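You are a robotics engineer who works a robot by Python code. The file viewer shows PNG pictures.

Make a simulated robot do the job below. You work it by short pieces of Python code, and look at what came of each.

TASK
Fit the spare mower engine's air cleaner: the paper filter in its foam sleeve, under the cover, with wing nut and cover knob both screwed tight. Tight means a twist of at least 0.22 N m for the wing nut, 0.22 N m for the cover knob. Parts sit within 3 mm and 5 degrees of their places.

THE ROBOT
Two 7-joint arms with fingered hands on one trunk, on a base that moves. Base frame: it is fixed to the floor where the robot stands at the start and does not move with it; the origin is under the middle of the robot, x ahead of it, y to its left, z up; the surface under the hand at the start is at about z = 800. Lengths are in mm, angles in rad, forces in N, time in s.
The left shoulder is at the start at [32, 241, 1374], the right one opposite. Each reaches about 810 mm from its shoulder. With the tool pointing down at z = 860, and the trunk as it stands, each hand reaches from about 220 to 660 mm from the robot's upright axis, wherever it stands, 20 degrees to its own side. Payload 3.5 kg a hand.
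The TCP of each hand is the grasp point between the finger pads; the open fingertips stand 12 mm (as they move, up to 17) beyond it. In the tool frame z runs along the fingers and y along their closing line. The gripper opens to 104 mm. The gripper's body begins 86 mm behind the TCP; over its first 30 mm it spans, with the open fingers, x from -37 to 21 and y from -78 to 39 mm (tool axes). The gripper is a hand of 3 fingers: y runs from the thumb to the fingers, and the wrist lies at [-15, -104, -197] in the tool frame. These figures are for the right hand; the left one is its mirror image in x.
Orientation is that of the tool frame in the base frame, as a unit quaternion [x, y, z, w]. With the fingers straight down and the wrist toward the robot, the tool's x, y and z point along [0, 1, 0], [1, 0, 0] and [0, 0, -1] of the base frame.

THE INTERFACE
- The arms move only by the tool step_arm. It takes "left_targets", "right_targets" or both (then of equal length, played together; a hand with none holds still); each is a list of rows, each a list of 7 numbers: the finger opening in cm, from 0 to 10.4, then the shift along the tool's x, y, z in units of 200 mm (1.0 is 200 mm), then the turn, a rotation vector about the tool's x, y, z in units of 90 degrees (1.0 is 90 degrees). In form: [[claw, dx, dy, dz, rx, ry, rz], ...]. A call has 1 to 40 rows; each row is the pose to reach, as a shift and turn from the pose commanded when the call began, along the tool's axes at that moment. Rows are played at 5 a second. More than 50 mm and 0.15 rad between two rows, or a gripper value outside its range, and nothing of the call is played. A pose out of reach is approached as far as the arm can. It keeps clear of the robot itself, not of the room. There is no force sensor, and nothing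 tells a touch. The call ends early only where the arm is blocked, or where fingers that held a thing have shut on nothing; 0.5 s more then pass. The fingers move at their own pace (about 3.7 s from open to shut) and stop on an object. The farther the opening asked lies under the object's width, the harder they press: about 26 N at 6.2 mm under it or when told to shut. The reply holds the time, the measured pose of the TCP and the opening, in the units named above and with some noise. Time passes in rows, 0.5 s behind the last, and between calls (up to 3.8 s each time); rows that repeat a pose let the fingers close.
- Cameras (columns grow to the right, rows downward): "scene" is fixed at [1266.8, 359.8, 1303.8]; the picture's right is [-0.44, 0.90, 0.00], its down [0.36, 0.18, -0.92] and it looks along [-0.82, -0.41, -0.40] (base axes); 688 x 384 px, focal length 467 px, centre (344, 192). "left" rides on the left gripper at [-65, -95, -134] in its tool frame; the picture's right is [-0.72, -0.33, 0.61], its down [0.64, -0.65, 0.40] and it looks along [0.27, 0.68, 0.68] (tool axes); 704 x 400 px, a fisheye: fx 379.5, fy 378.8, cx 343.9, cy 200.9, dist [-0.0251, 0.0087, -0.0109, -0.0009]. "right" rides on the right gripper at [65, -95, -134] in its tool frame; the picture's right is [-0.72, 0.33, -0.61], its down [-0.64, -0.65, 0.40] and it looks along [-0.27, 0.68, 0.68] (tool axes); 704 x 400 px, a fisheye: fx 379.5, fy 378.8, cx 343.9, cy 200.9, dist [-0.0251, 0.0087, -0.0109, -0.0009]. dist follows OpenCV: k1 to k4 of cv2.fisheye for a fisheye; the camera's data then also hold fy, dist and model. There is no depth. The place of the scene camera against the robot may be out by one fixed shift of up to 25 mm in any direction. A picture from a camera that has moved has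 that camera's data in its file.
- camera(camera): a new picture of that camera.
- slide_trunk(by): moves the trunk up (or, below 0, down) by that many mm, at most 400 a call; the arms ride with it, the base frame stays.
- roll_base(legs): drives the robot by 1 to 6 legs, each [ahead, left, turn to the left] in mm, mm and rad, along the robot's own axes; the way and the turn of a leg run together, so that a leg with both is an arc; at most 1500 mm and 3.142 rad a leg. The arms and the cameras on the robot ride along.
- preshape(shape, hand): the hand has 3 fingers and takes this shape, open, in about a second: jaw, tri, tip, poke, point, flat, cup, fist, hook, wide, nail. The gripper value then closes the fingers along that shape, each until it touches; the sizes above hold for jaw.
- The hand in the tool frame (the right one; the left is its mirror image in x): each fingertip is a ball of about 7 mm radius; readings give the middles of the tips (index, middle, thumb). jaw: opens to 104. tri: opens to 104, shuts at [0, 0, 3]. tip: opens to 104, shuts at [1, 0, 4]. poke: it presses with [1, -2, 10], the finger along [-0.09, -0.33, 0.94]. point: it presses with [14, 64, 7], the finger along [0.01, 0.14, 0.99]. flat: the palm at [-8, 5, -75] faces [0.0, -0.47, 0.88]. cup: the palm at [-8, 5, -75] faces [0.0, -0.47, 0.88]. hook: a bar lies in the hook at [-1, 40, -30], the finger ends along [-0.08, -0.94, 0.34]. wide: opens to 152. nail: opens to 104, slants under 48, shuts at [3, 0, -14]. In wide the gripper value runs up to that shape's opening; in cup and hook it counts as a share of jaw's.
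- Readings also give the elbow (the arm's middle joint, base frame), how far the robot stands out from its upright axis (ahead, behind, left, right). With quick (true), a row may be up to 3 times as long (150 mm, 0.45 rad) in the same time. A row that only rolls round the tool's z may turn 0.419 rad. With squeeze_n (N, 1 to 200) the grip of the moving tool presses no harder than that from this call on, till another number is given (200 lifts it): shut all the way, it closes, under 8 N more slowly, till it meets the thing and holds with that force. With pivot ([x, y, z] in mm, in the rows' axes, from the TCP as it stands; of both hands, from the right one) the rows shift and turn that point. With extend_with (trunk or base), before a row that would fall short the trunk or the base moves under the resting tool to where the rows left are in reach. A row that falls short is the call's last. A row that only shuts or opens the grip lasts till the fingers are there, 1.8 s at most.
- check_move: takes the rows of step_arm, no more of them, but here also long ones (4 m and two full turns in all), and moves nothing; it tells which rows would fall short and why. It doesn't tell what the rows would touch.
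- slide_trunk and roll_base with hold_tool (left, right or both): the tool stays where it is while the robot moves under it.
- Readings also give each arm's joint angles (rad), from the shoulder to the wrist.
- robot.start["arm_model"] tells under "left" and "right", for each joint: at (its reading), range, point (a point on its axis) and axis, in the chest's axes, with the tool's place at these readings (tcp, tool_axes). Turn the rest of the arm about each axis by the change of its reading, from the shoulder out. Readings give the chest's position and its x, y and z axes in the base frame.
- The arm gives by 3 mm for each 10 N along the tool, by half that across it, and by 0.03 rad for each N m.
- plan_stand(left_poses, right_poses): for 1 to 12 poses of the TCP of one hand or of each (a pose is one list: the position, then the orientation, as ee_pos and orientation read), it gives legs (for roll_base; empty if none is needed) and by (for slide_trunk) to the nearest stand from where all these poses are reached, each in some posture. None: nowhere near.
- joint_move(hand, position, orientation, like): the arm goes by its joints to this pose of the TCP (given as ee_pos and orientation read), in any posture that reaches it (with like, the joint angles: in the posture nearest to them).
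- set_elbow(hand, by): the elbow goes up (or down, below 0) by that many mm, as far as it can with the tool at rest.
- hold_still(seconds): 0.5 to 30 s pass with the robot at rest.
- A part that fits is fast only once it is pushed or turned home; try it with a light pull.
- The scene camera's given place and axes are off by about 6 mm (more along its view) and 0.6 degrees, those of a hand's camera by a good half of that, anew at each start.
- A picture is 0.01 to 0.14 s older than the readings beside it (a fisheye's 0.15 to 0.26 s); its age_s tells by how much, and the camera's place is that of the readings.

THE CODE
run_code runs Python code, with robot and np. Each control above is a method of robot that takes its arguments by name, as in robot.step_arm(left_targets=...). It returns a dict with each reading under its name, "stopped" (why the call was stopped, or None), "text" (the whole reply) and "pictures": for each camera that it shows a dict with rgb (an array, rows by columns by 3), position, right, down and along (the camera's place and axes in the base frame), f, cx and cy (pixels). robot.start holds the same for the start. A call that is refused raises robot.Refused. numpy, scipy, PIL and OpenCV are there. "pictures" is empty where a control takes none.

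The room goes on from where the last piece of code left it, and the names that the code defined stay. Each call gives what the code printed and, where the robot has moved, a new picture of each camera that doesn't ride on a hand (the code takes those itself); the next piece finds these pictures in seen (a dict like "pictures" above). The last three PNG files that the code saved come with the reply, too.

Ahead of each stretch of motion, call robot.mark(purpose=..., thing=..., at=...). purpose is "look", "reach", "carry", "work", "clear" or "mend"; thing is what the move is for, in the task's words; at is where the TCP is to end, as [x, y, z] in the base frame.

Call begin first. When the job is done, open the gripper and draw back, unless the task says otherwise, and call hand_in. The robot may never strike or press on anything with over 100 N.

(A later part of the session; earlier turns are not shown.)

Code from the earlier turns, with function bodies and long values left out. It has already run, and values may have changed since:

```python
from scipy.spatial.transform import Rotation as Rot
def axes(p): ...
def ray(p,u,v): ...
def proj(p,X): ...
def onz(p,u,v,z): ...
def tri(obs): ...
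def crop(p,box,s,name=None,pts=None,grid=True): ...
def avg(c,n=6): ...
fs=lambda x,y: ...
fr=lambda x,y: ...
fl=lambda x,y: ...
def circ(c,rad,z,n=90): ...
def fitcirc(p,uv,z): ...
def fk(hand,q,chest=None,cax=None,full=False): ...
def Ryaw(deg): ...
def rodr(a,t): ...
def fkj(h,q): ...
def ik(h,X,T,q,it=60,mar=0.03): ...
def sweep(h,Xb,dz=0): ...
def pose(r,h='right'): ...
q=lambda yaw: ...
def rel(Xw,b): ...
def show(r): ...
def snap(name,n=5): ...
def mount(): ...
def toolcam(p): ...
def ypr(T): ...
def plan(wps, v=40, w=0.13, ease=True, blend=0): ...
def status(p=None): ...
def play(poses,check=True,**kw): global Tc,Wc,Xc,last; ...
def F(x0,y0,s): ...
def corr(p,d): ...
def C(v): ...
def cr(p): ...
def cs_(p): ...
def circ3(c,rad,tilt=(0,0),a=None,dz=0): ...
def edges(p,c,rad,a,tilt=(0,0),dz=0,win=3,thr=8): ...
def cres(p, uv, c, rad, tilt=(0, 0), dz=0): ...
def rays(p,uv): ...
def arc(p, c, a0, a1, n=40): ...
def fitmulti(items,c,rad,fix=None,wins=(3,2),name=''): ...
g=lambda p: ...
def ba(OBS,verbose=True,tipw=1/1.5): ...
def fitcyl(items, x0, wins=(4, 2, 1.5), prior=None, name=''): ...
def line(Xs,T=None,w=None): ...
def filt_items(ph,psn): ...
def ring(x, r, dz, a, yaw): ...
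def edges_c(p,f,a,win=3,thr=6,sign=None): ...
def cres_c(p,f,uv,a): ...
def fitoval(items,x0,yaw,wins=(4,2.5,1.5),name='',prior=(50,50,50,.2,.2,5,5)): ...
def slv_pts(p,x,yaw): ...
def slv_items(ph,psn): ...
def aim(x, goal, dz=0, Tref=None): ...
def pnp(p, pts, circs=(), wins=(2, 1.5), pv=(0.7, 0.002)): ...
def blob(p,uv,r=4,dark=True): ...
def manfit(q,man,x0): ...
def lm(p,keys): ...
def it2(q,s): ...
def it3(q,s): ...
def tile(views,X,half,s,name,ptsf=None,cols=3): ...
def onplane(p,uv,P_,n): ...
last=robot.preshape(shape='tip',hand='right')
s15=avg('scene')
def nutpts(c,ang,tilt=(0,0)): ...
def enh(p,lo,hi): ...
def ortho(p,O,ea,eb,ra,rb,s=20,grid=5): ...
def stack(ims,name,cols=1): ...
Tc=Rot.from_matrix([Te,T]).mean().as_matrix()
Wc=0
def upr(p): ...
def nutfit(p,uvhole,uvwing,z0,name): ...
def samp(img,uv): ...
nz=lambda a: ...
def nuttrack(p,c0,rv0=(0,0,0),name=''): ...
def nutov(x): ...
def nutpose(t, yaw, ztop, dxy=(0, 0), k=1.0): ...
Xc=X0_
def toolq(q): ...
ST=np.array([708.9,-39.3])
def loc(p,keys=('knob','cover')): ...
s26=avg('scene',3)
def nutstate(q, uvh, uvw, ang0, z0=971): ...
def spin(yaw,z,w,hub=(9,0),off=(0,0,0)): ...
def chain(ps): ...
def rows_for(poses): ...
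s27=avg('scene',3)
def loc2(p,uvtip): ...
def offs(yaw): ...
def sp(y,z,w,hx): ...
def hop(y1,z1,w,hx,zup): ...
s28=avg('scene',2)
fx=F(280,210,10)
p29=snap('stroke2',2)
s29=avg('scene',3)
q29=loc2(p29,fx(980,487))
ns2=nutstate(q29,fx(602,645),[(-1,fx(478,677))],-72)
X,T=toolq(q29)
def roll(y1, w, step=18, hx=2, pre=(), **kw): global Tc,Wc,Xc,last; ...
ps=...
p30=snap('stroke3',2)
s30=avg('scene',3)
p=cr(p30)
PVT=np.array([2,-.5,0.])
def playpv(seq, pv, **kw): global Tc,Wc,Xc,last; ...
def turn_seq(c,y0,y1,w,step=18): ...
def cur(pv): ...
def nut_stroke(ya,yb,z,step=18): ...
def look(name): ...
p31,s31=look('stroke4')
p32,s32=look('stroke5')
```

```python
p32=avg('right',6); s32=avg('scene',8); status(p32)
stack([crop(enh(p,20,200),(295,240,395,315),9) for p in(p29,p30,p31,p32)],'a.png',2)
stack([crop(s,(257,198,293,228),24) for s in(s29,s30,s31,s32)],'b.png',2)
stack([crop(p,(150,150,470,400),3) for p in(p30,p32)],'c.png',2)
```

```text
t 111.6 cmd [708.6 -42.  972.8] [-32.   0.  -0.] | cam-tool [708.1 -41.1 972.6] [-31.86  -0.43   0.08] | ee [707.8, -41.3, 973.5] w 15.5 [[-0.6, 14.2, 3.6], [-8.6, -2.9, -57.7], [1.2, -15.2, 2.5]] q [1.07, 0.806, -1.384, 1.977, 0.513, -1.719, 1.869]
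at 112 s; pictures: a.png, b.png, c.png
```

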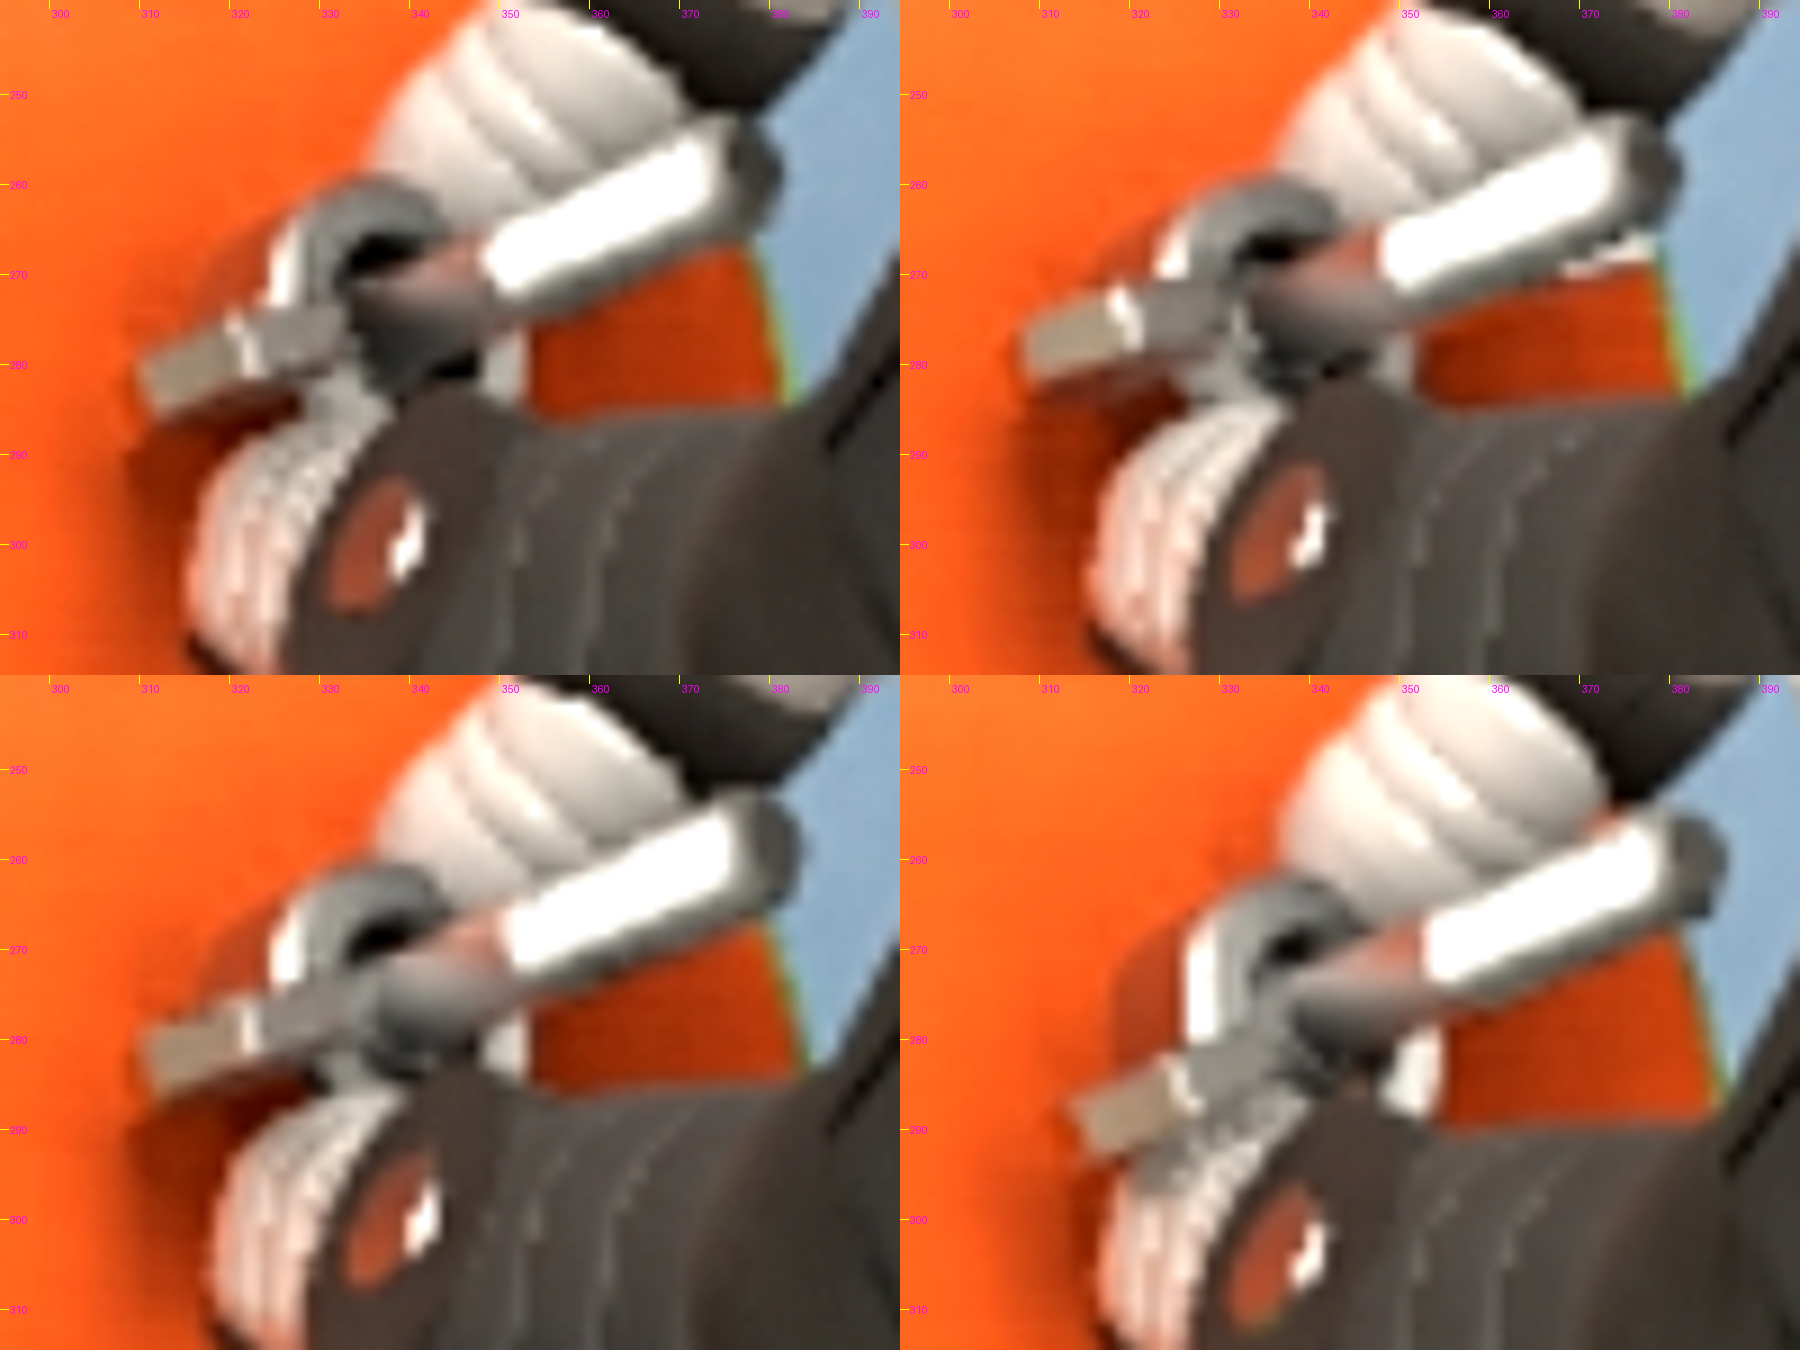

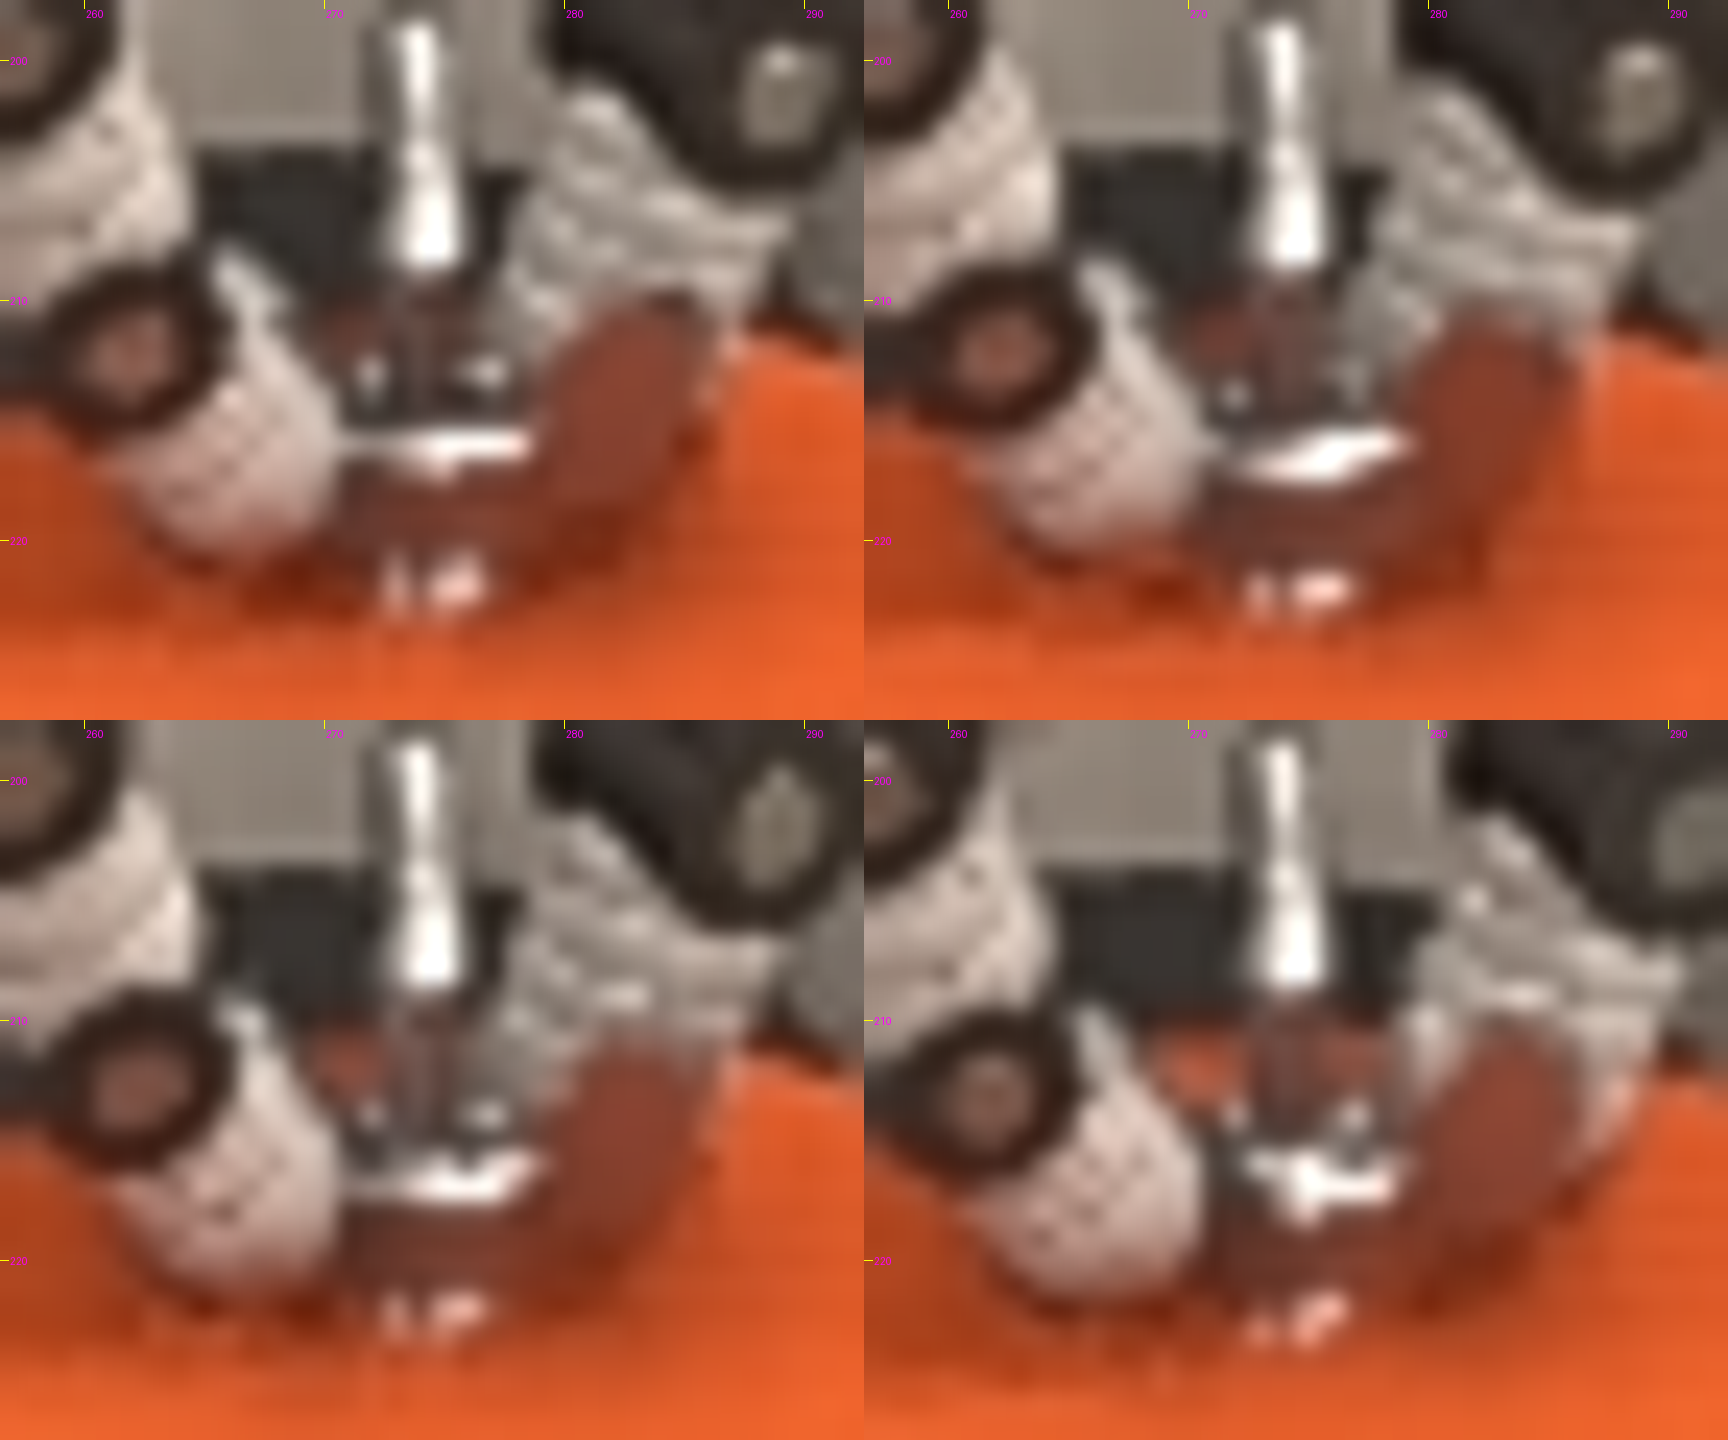

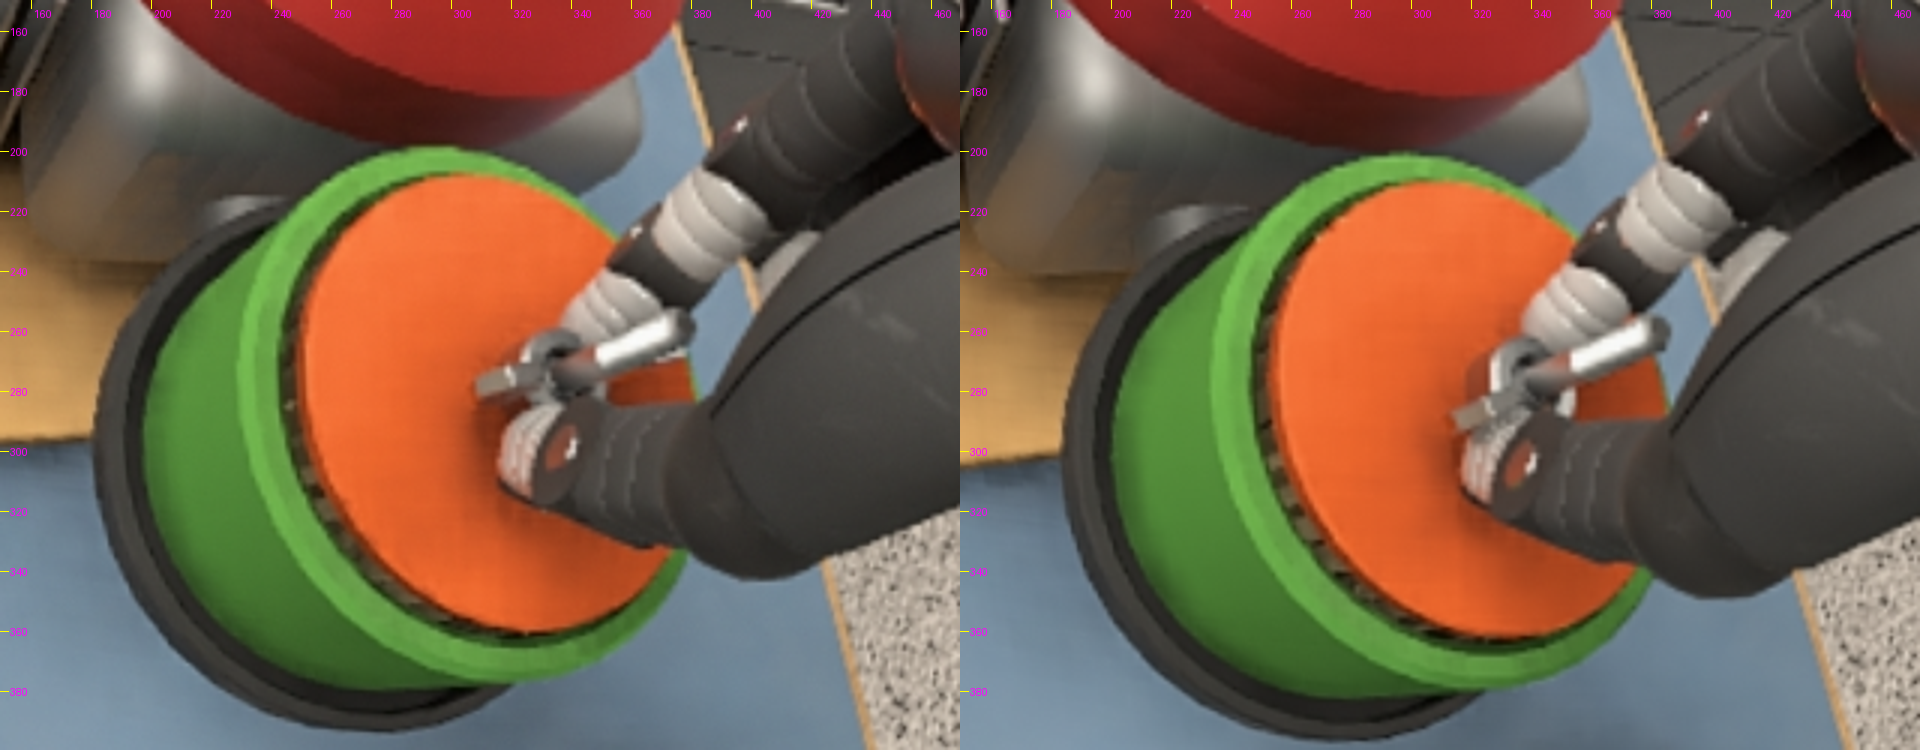

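```python
c,y0=cur(PVT); top=c+[0,0,21]
seq=[(c,y0,24)]+[(c+(top-c)*f,y0+8*(i+1),24) for i,f in enumerate((.3,.7,1))]+[(top,y0+32,24),(top,y0+32,24)]
playpv(seq,PVT)
p33=snap('free',4); s33=avg('scene',8); status(p33)
print(s33['rgb'][213:226,274:277,1].mean(1).round())
crop(enh(p33,20,220),(265,235,375,325),12,'a.png')
stack([crop(s,(257,198,293,228),24) for s in(s27,s33)],'b.png',2)
stack([crop(s,(235,195,320,280),10) for s in(s15,s33)],'c.png',2)
```

```text
t 114.1 cmd [709.7 -42.  993.8] [-0.  0. -0.] | cam-tool [709.8 -41.1 994.1] [-0.02  0.06 -0.1 ] | ee [710.8, -41.5, 994.6] w 24.2 [[1.0, 19.3, 3.8], [-9.4, -3.6, -46.8], [-0.4, -20.2, 2.2]] q [1.141, 1.011, -1.422, 2.087, 0.578, -1.309, 1.393]
[ 64.  74.  95. 203. 222. 137.  67.  62.  71. 138. 126.  89.  91.]
at 114 s; pictures: scene, a.png, b.png, c.png
```

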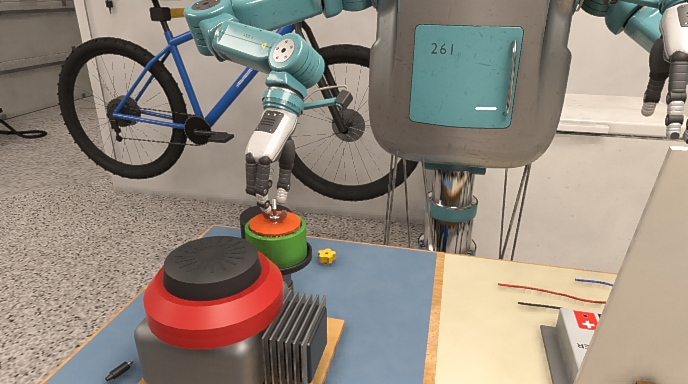

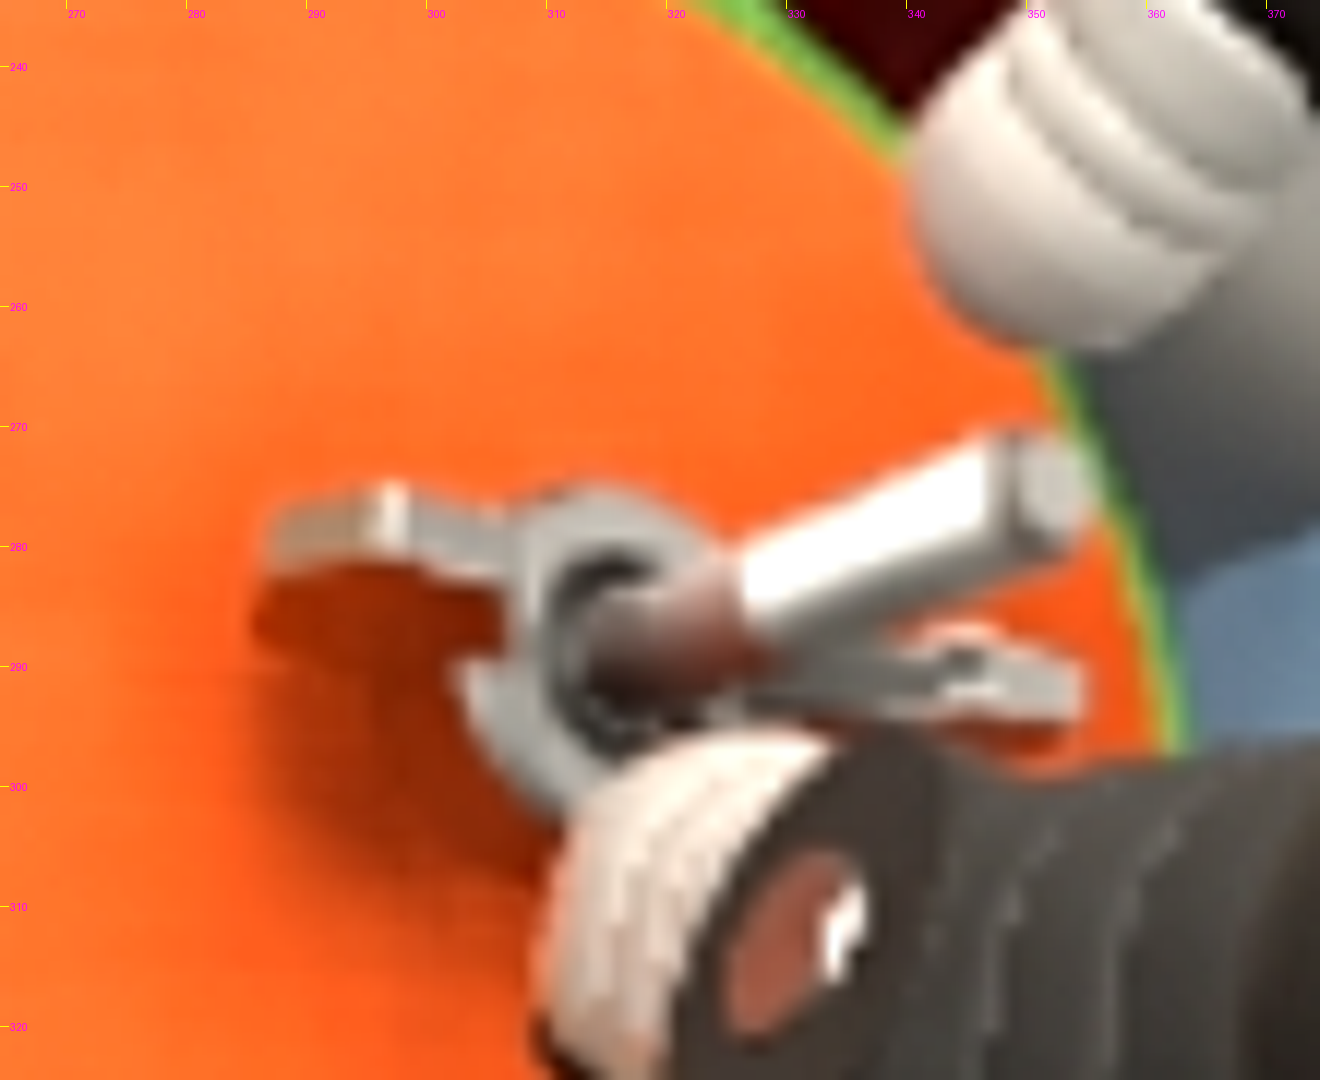

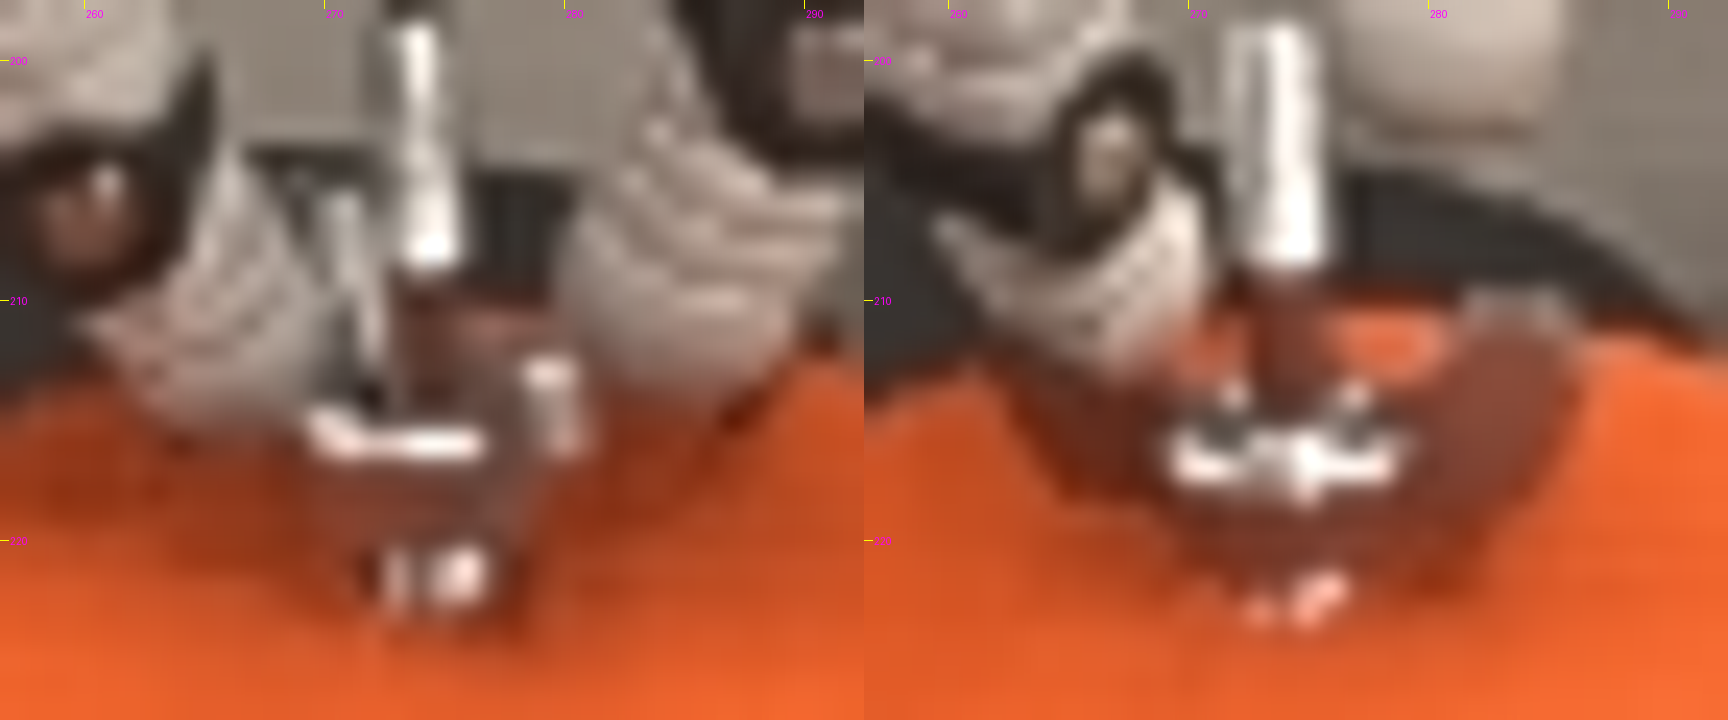

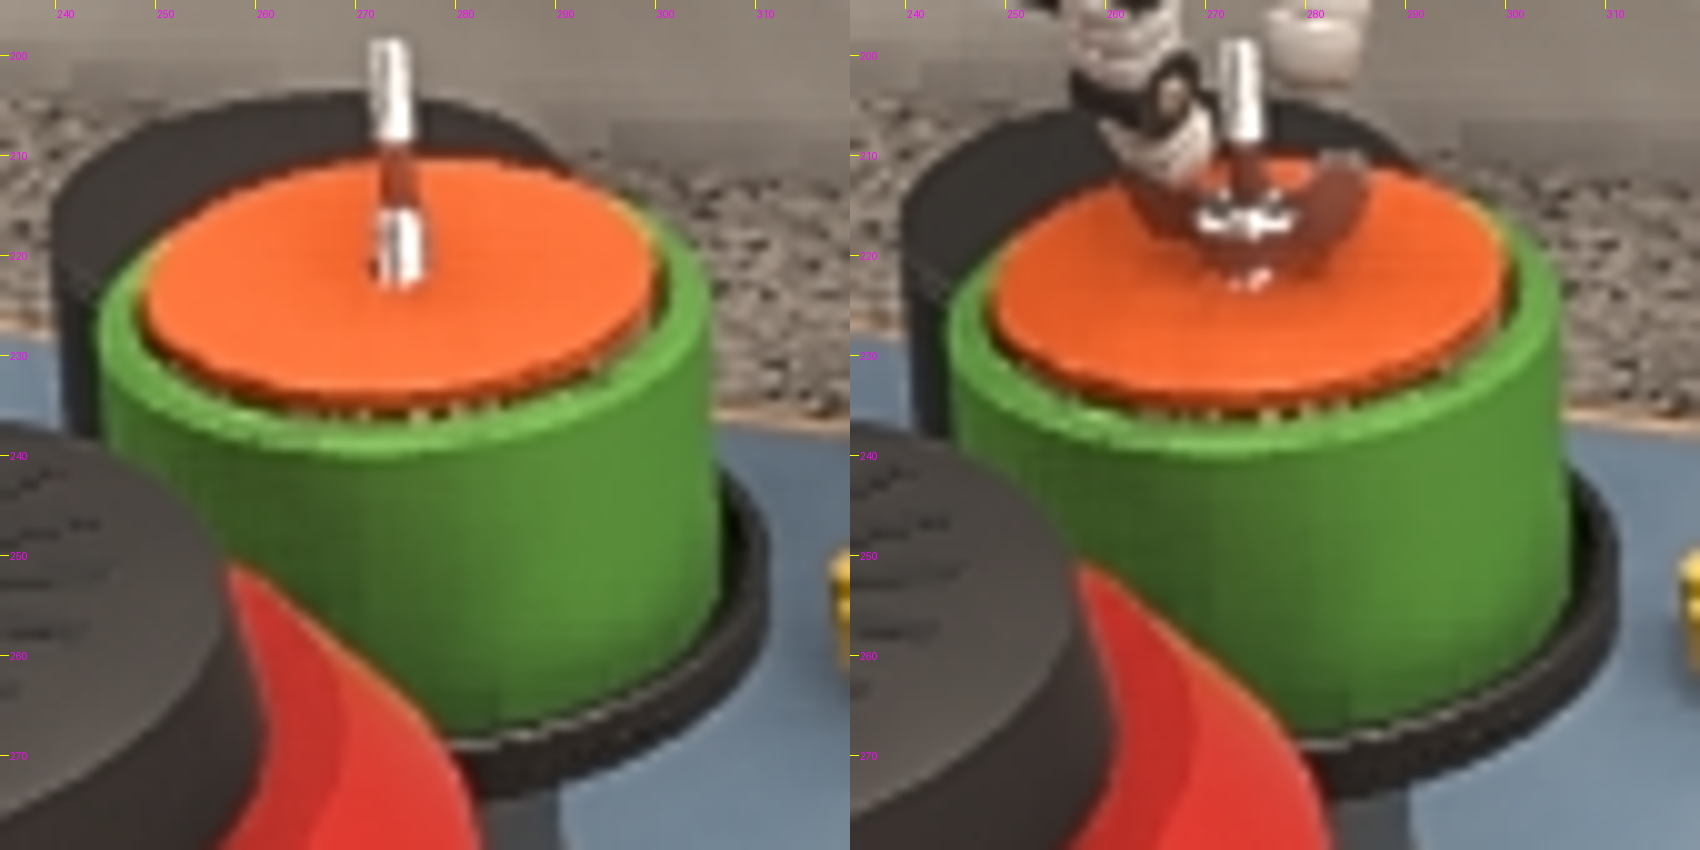

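```python
fq=F(265,235,12)
q33=loc2(p33,fq(1052,484)); ns3=nutstate(q33,fq(625,653),[(1,fq(1030,683)),(-1,fq(447,531))],-62); X,T=toolq(q33); print((X-Xc).round(1))
# drop relative to the lower end of the upper thread, same view, strokes 2..5
for q_,uv in ((q33,fq(742,580)),): print(onplane(q_,uv,np.array([*ST,0])+3*np.r_[(q_['position'][:2]-ST)/np.linalg.norm(q_['position'][:2]-ST),0],np.r_[(q_['position'][:2]-ST),0]))
crop(enh(q33,0,150),(270,260,350,325),16,'a.png',pts=np.vstack([proj(q33,circ3([*ST,959.5],8)[::3]),proj(q33,circ3([*ST,ns3[2]],8)[::3])]))
```

```text
pnp [-1.2   0.69 -1.08] [-0.01 -0.06  0.05] [[-0.0, 0.1]] [0.09]
nut [708.9 -39.3 968.9] dir,pitch [-66.6  -0.4] [-0.  -0.4  0.1 -0.4 -0.  -0.1 -0.1 -0.2  1.2]
[-1.2  1.7 -0.9]
[707.20396912 -36.52440281 982.32805602]
at 114 s; pictures: a.png
```

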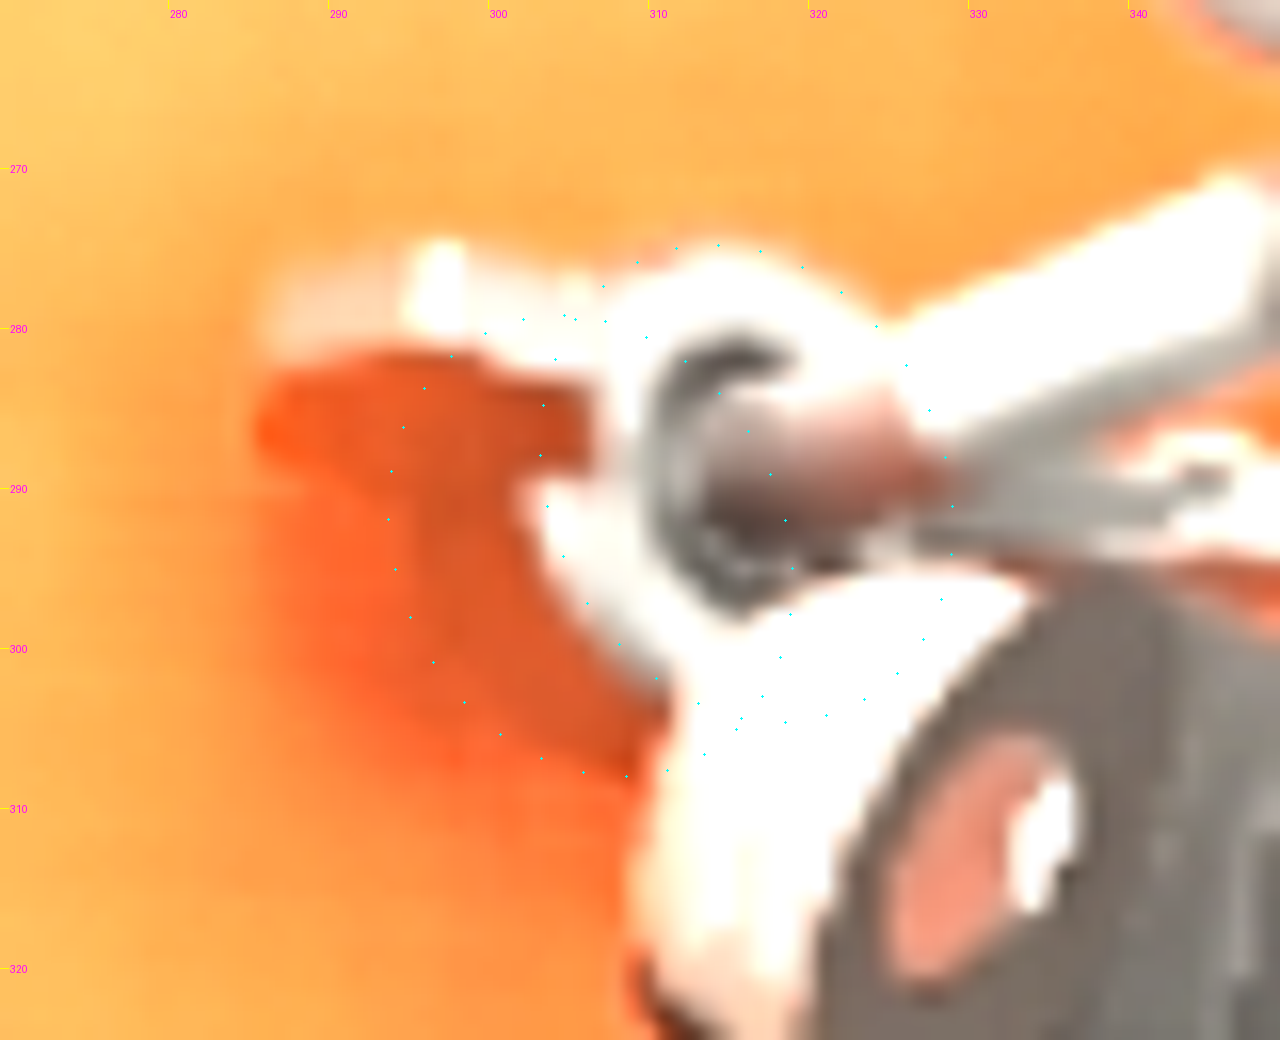

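```python
c,y0=cur(PVT); c1=np.array([ST[0]+0.5,ST[1]-1.0,972.8])
seq=[(c,y,21) for y in np.linspace(y0,160,9)[1:]]+[(c+(c1-c)*f,160,21) for f in (.15,.5,.85,1)]+[(c1,160,0)]+turn_seq(c1,160,-34,0)
playpv(seq+seq[-1:],PVT)
p34,s34=look('stroke6')
stack([crop(enh(p,20,200),(295,240,395,315),9) for p in(p32,p34)],'a.png',2)
stack([crop(s,(257,198,293,228),24) for s in(s32,s34)],'b.png',2)
```

```text
t 120.7 cmd [708.7 -42.2 972.8] [-34.   0.  -0.] | cam-tool [707.8 -42.5 972. ] [-34.    -0.35   0.08] | ee [708.0, -43.2, 972.3] w 12.3 [[1.5, 12.4, 4.3], [-9.0, -2.0, -58.2], [-1.2, -13.6, 3.4]] q [1.107, 0.803, -1.424, 1.97, 0.541, -1.73, 1.922]
[ 73.  72.  86. 200. 166. 226.  85.  56.  58.  57. 112.  83.  87.]
at 121 s; pictures: scene, a.png, b.png
```

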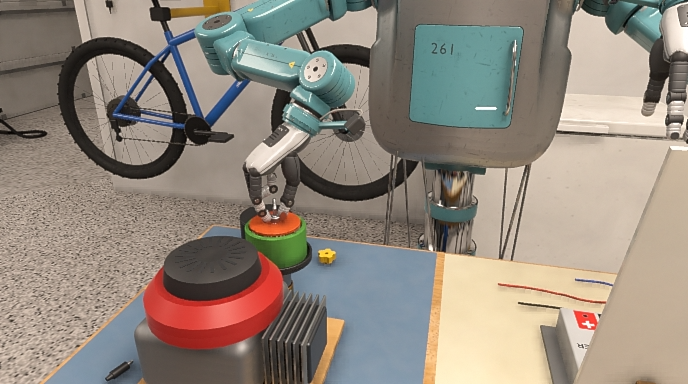

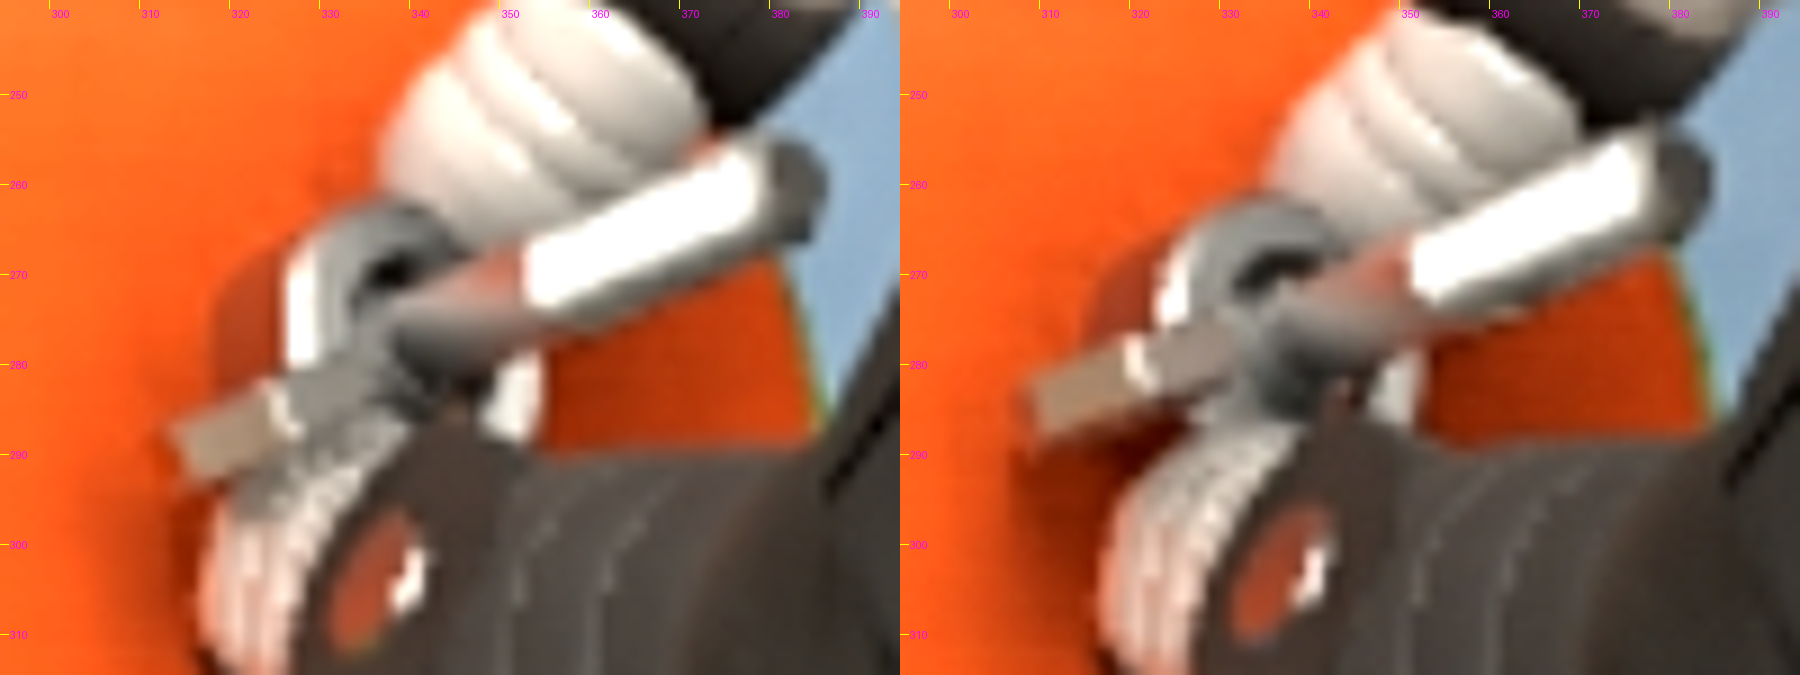

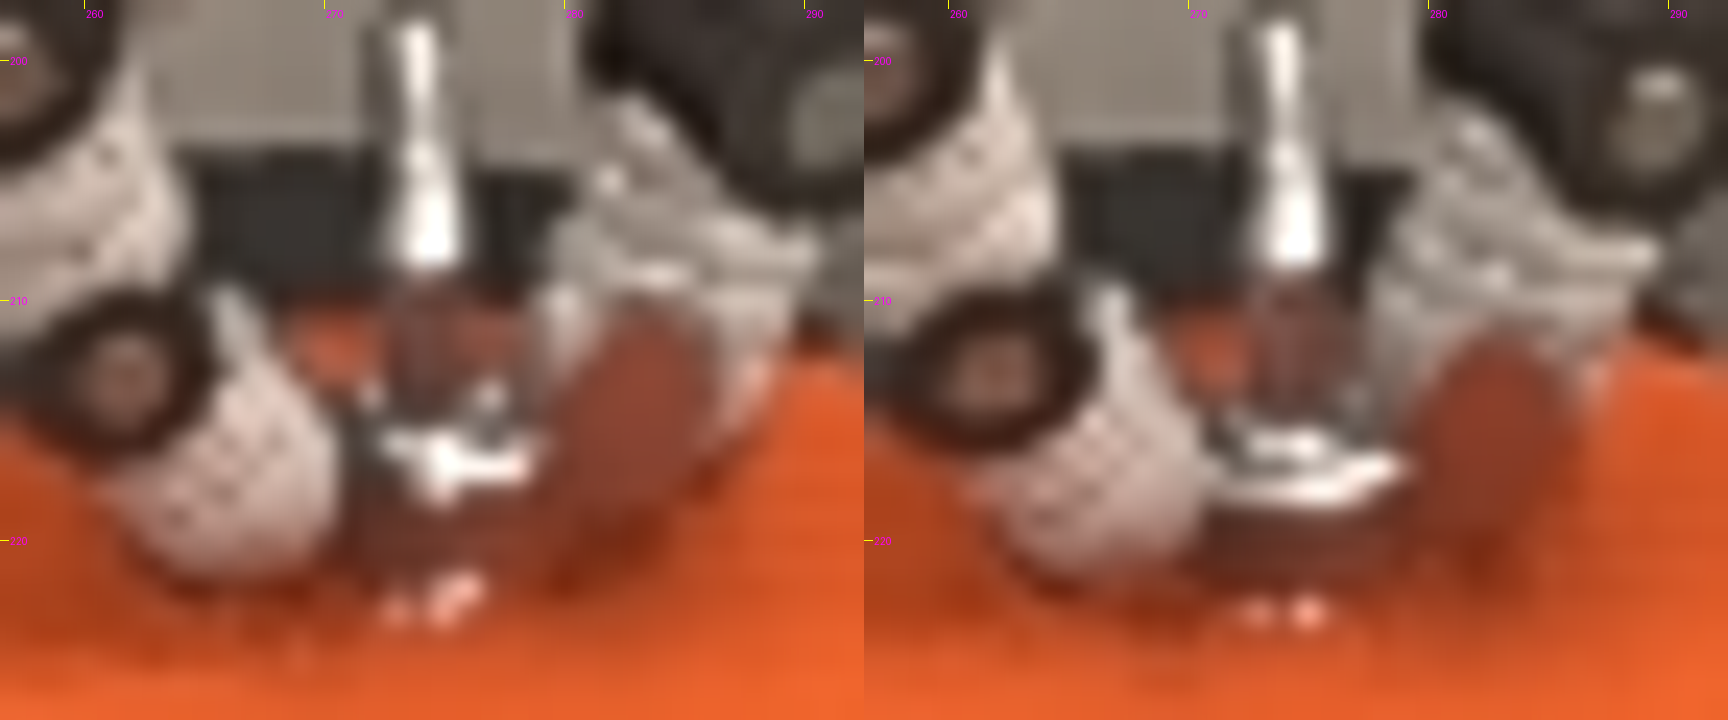

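```python
def lagging():
    t=np.array(last['right_fingertips']); yerr=ypr(pose(last)[1])[0]-ypr(Tc)[0]
    print('  finger skew',round(t[0,0]-t[2,0],1),'gap',round(t[0,1]-t[2,1]-14,1),'yaw lag',round(yerr,2))
    return t[0,0]-t[2,0]>4 or t[0,1]-t[2,1]-14>17 or yerr>0.45
def go_on(yb,w=0,step=18,pv=None,**kw):
    pv=PVT if pv is None else pv
    c,y0=cur(pv); seq=turn_seq(c,y0,yb,w,step); playpv(seq+seq[-1:],pv,**kw)
nut_stroke(156,60,972.4); p35,s35=look('stroke7a'); im=[p35]; sm=[s35]
if not lagging():
    go_on(-34); p36,s36=look('stroke7b'); lagging(); im.append(p36); sm.append(s36)
stack([crop(enh(p,20,200),(295,240,395,315),9) for p in im],'a.png',2)
stack([crop(s,(257,198,293,228),24) for s in sm],'b.png',2)
```

```text
t 127.5 cmd [711.2 -40.6 972.4] [60.  0. -0.] | cam-tool [711.1 -40.6 973.2] [ 5.98e+01 -7.00e-02  2.00e-02] | ee [711.2, -41.0, 972.9] w 9.4 [[1.5, 12.4, 4.3], [-7.7, -2.4, -59.9], [-1.2, -13.6, 3.4]] q [1.382, 1.105, -1.733, 1.789, 1.499, -0.586, -0.202]
[101.  63.  60.  58.  72. 108. 109. 116. 103. 104.  69.  42.  51.]
  finger skew 2.7 gap 12.0 yaw lag -0.27
t 129.4 cmd [708.5 -41.9 972.4] [-34.   0.  -0.] | cam-tool [708.4 -43.2 973.1] [-33.9   -0.09  -0.24] | ee [708.3, -43.5, 973.2] w 9.2 [[-0.1, 11.6, 4.9], [-7.7, -2.4, -59.9], [-1.2, -13.6, 3.4]] q [1.159, 0.801, -1.489, 1.962, 0.572, -1.71, 1.95]
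[ 80.  73.  93. 197. 153. 235.  87.  55.  59.  53.  63.  81.  93.]
  finger skew 1.1 gap 11.2 yaw lag 0.1
at 129 s; pictures: scene, a.png, b.png
```

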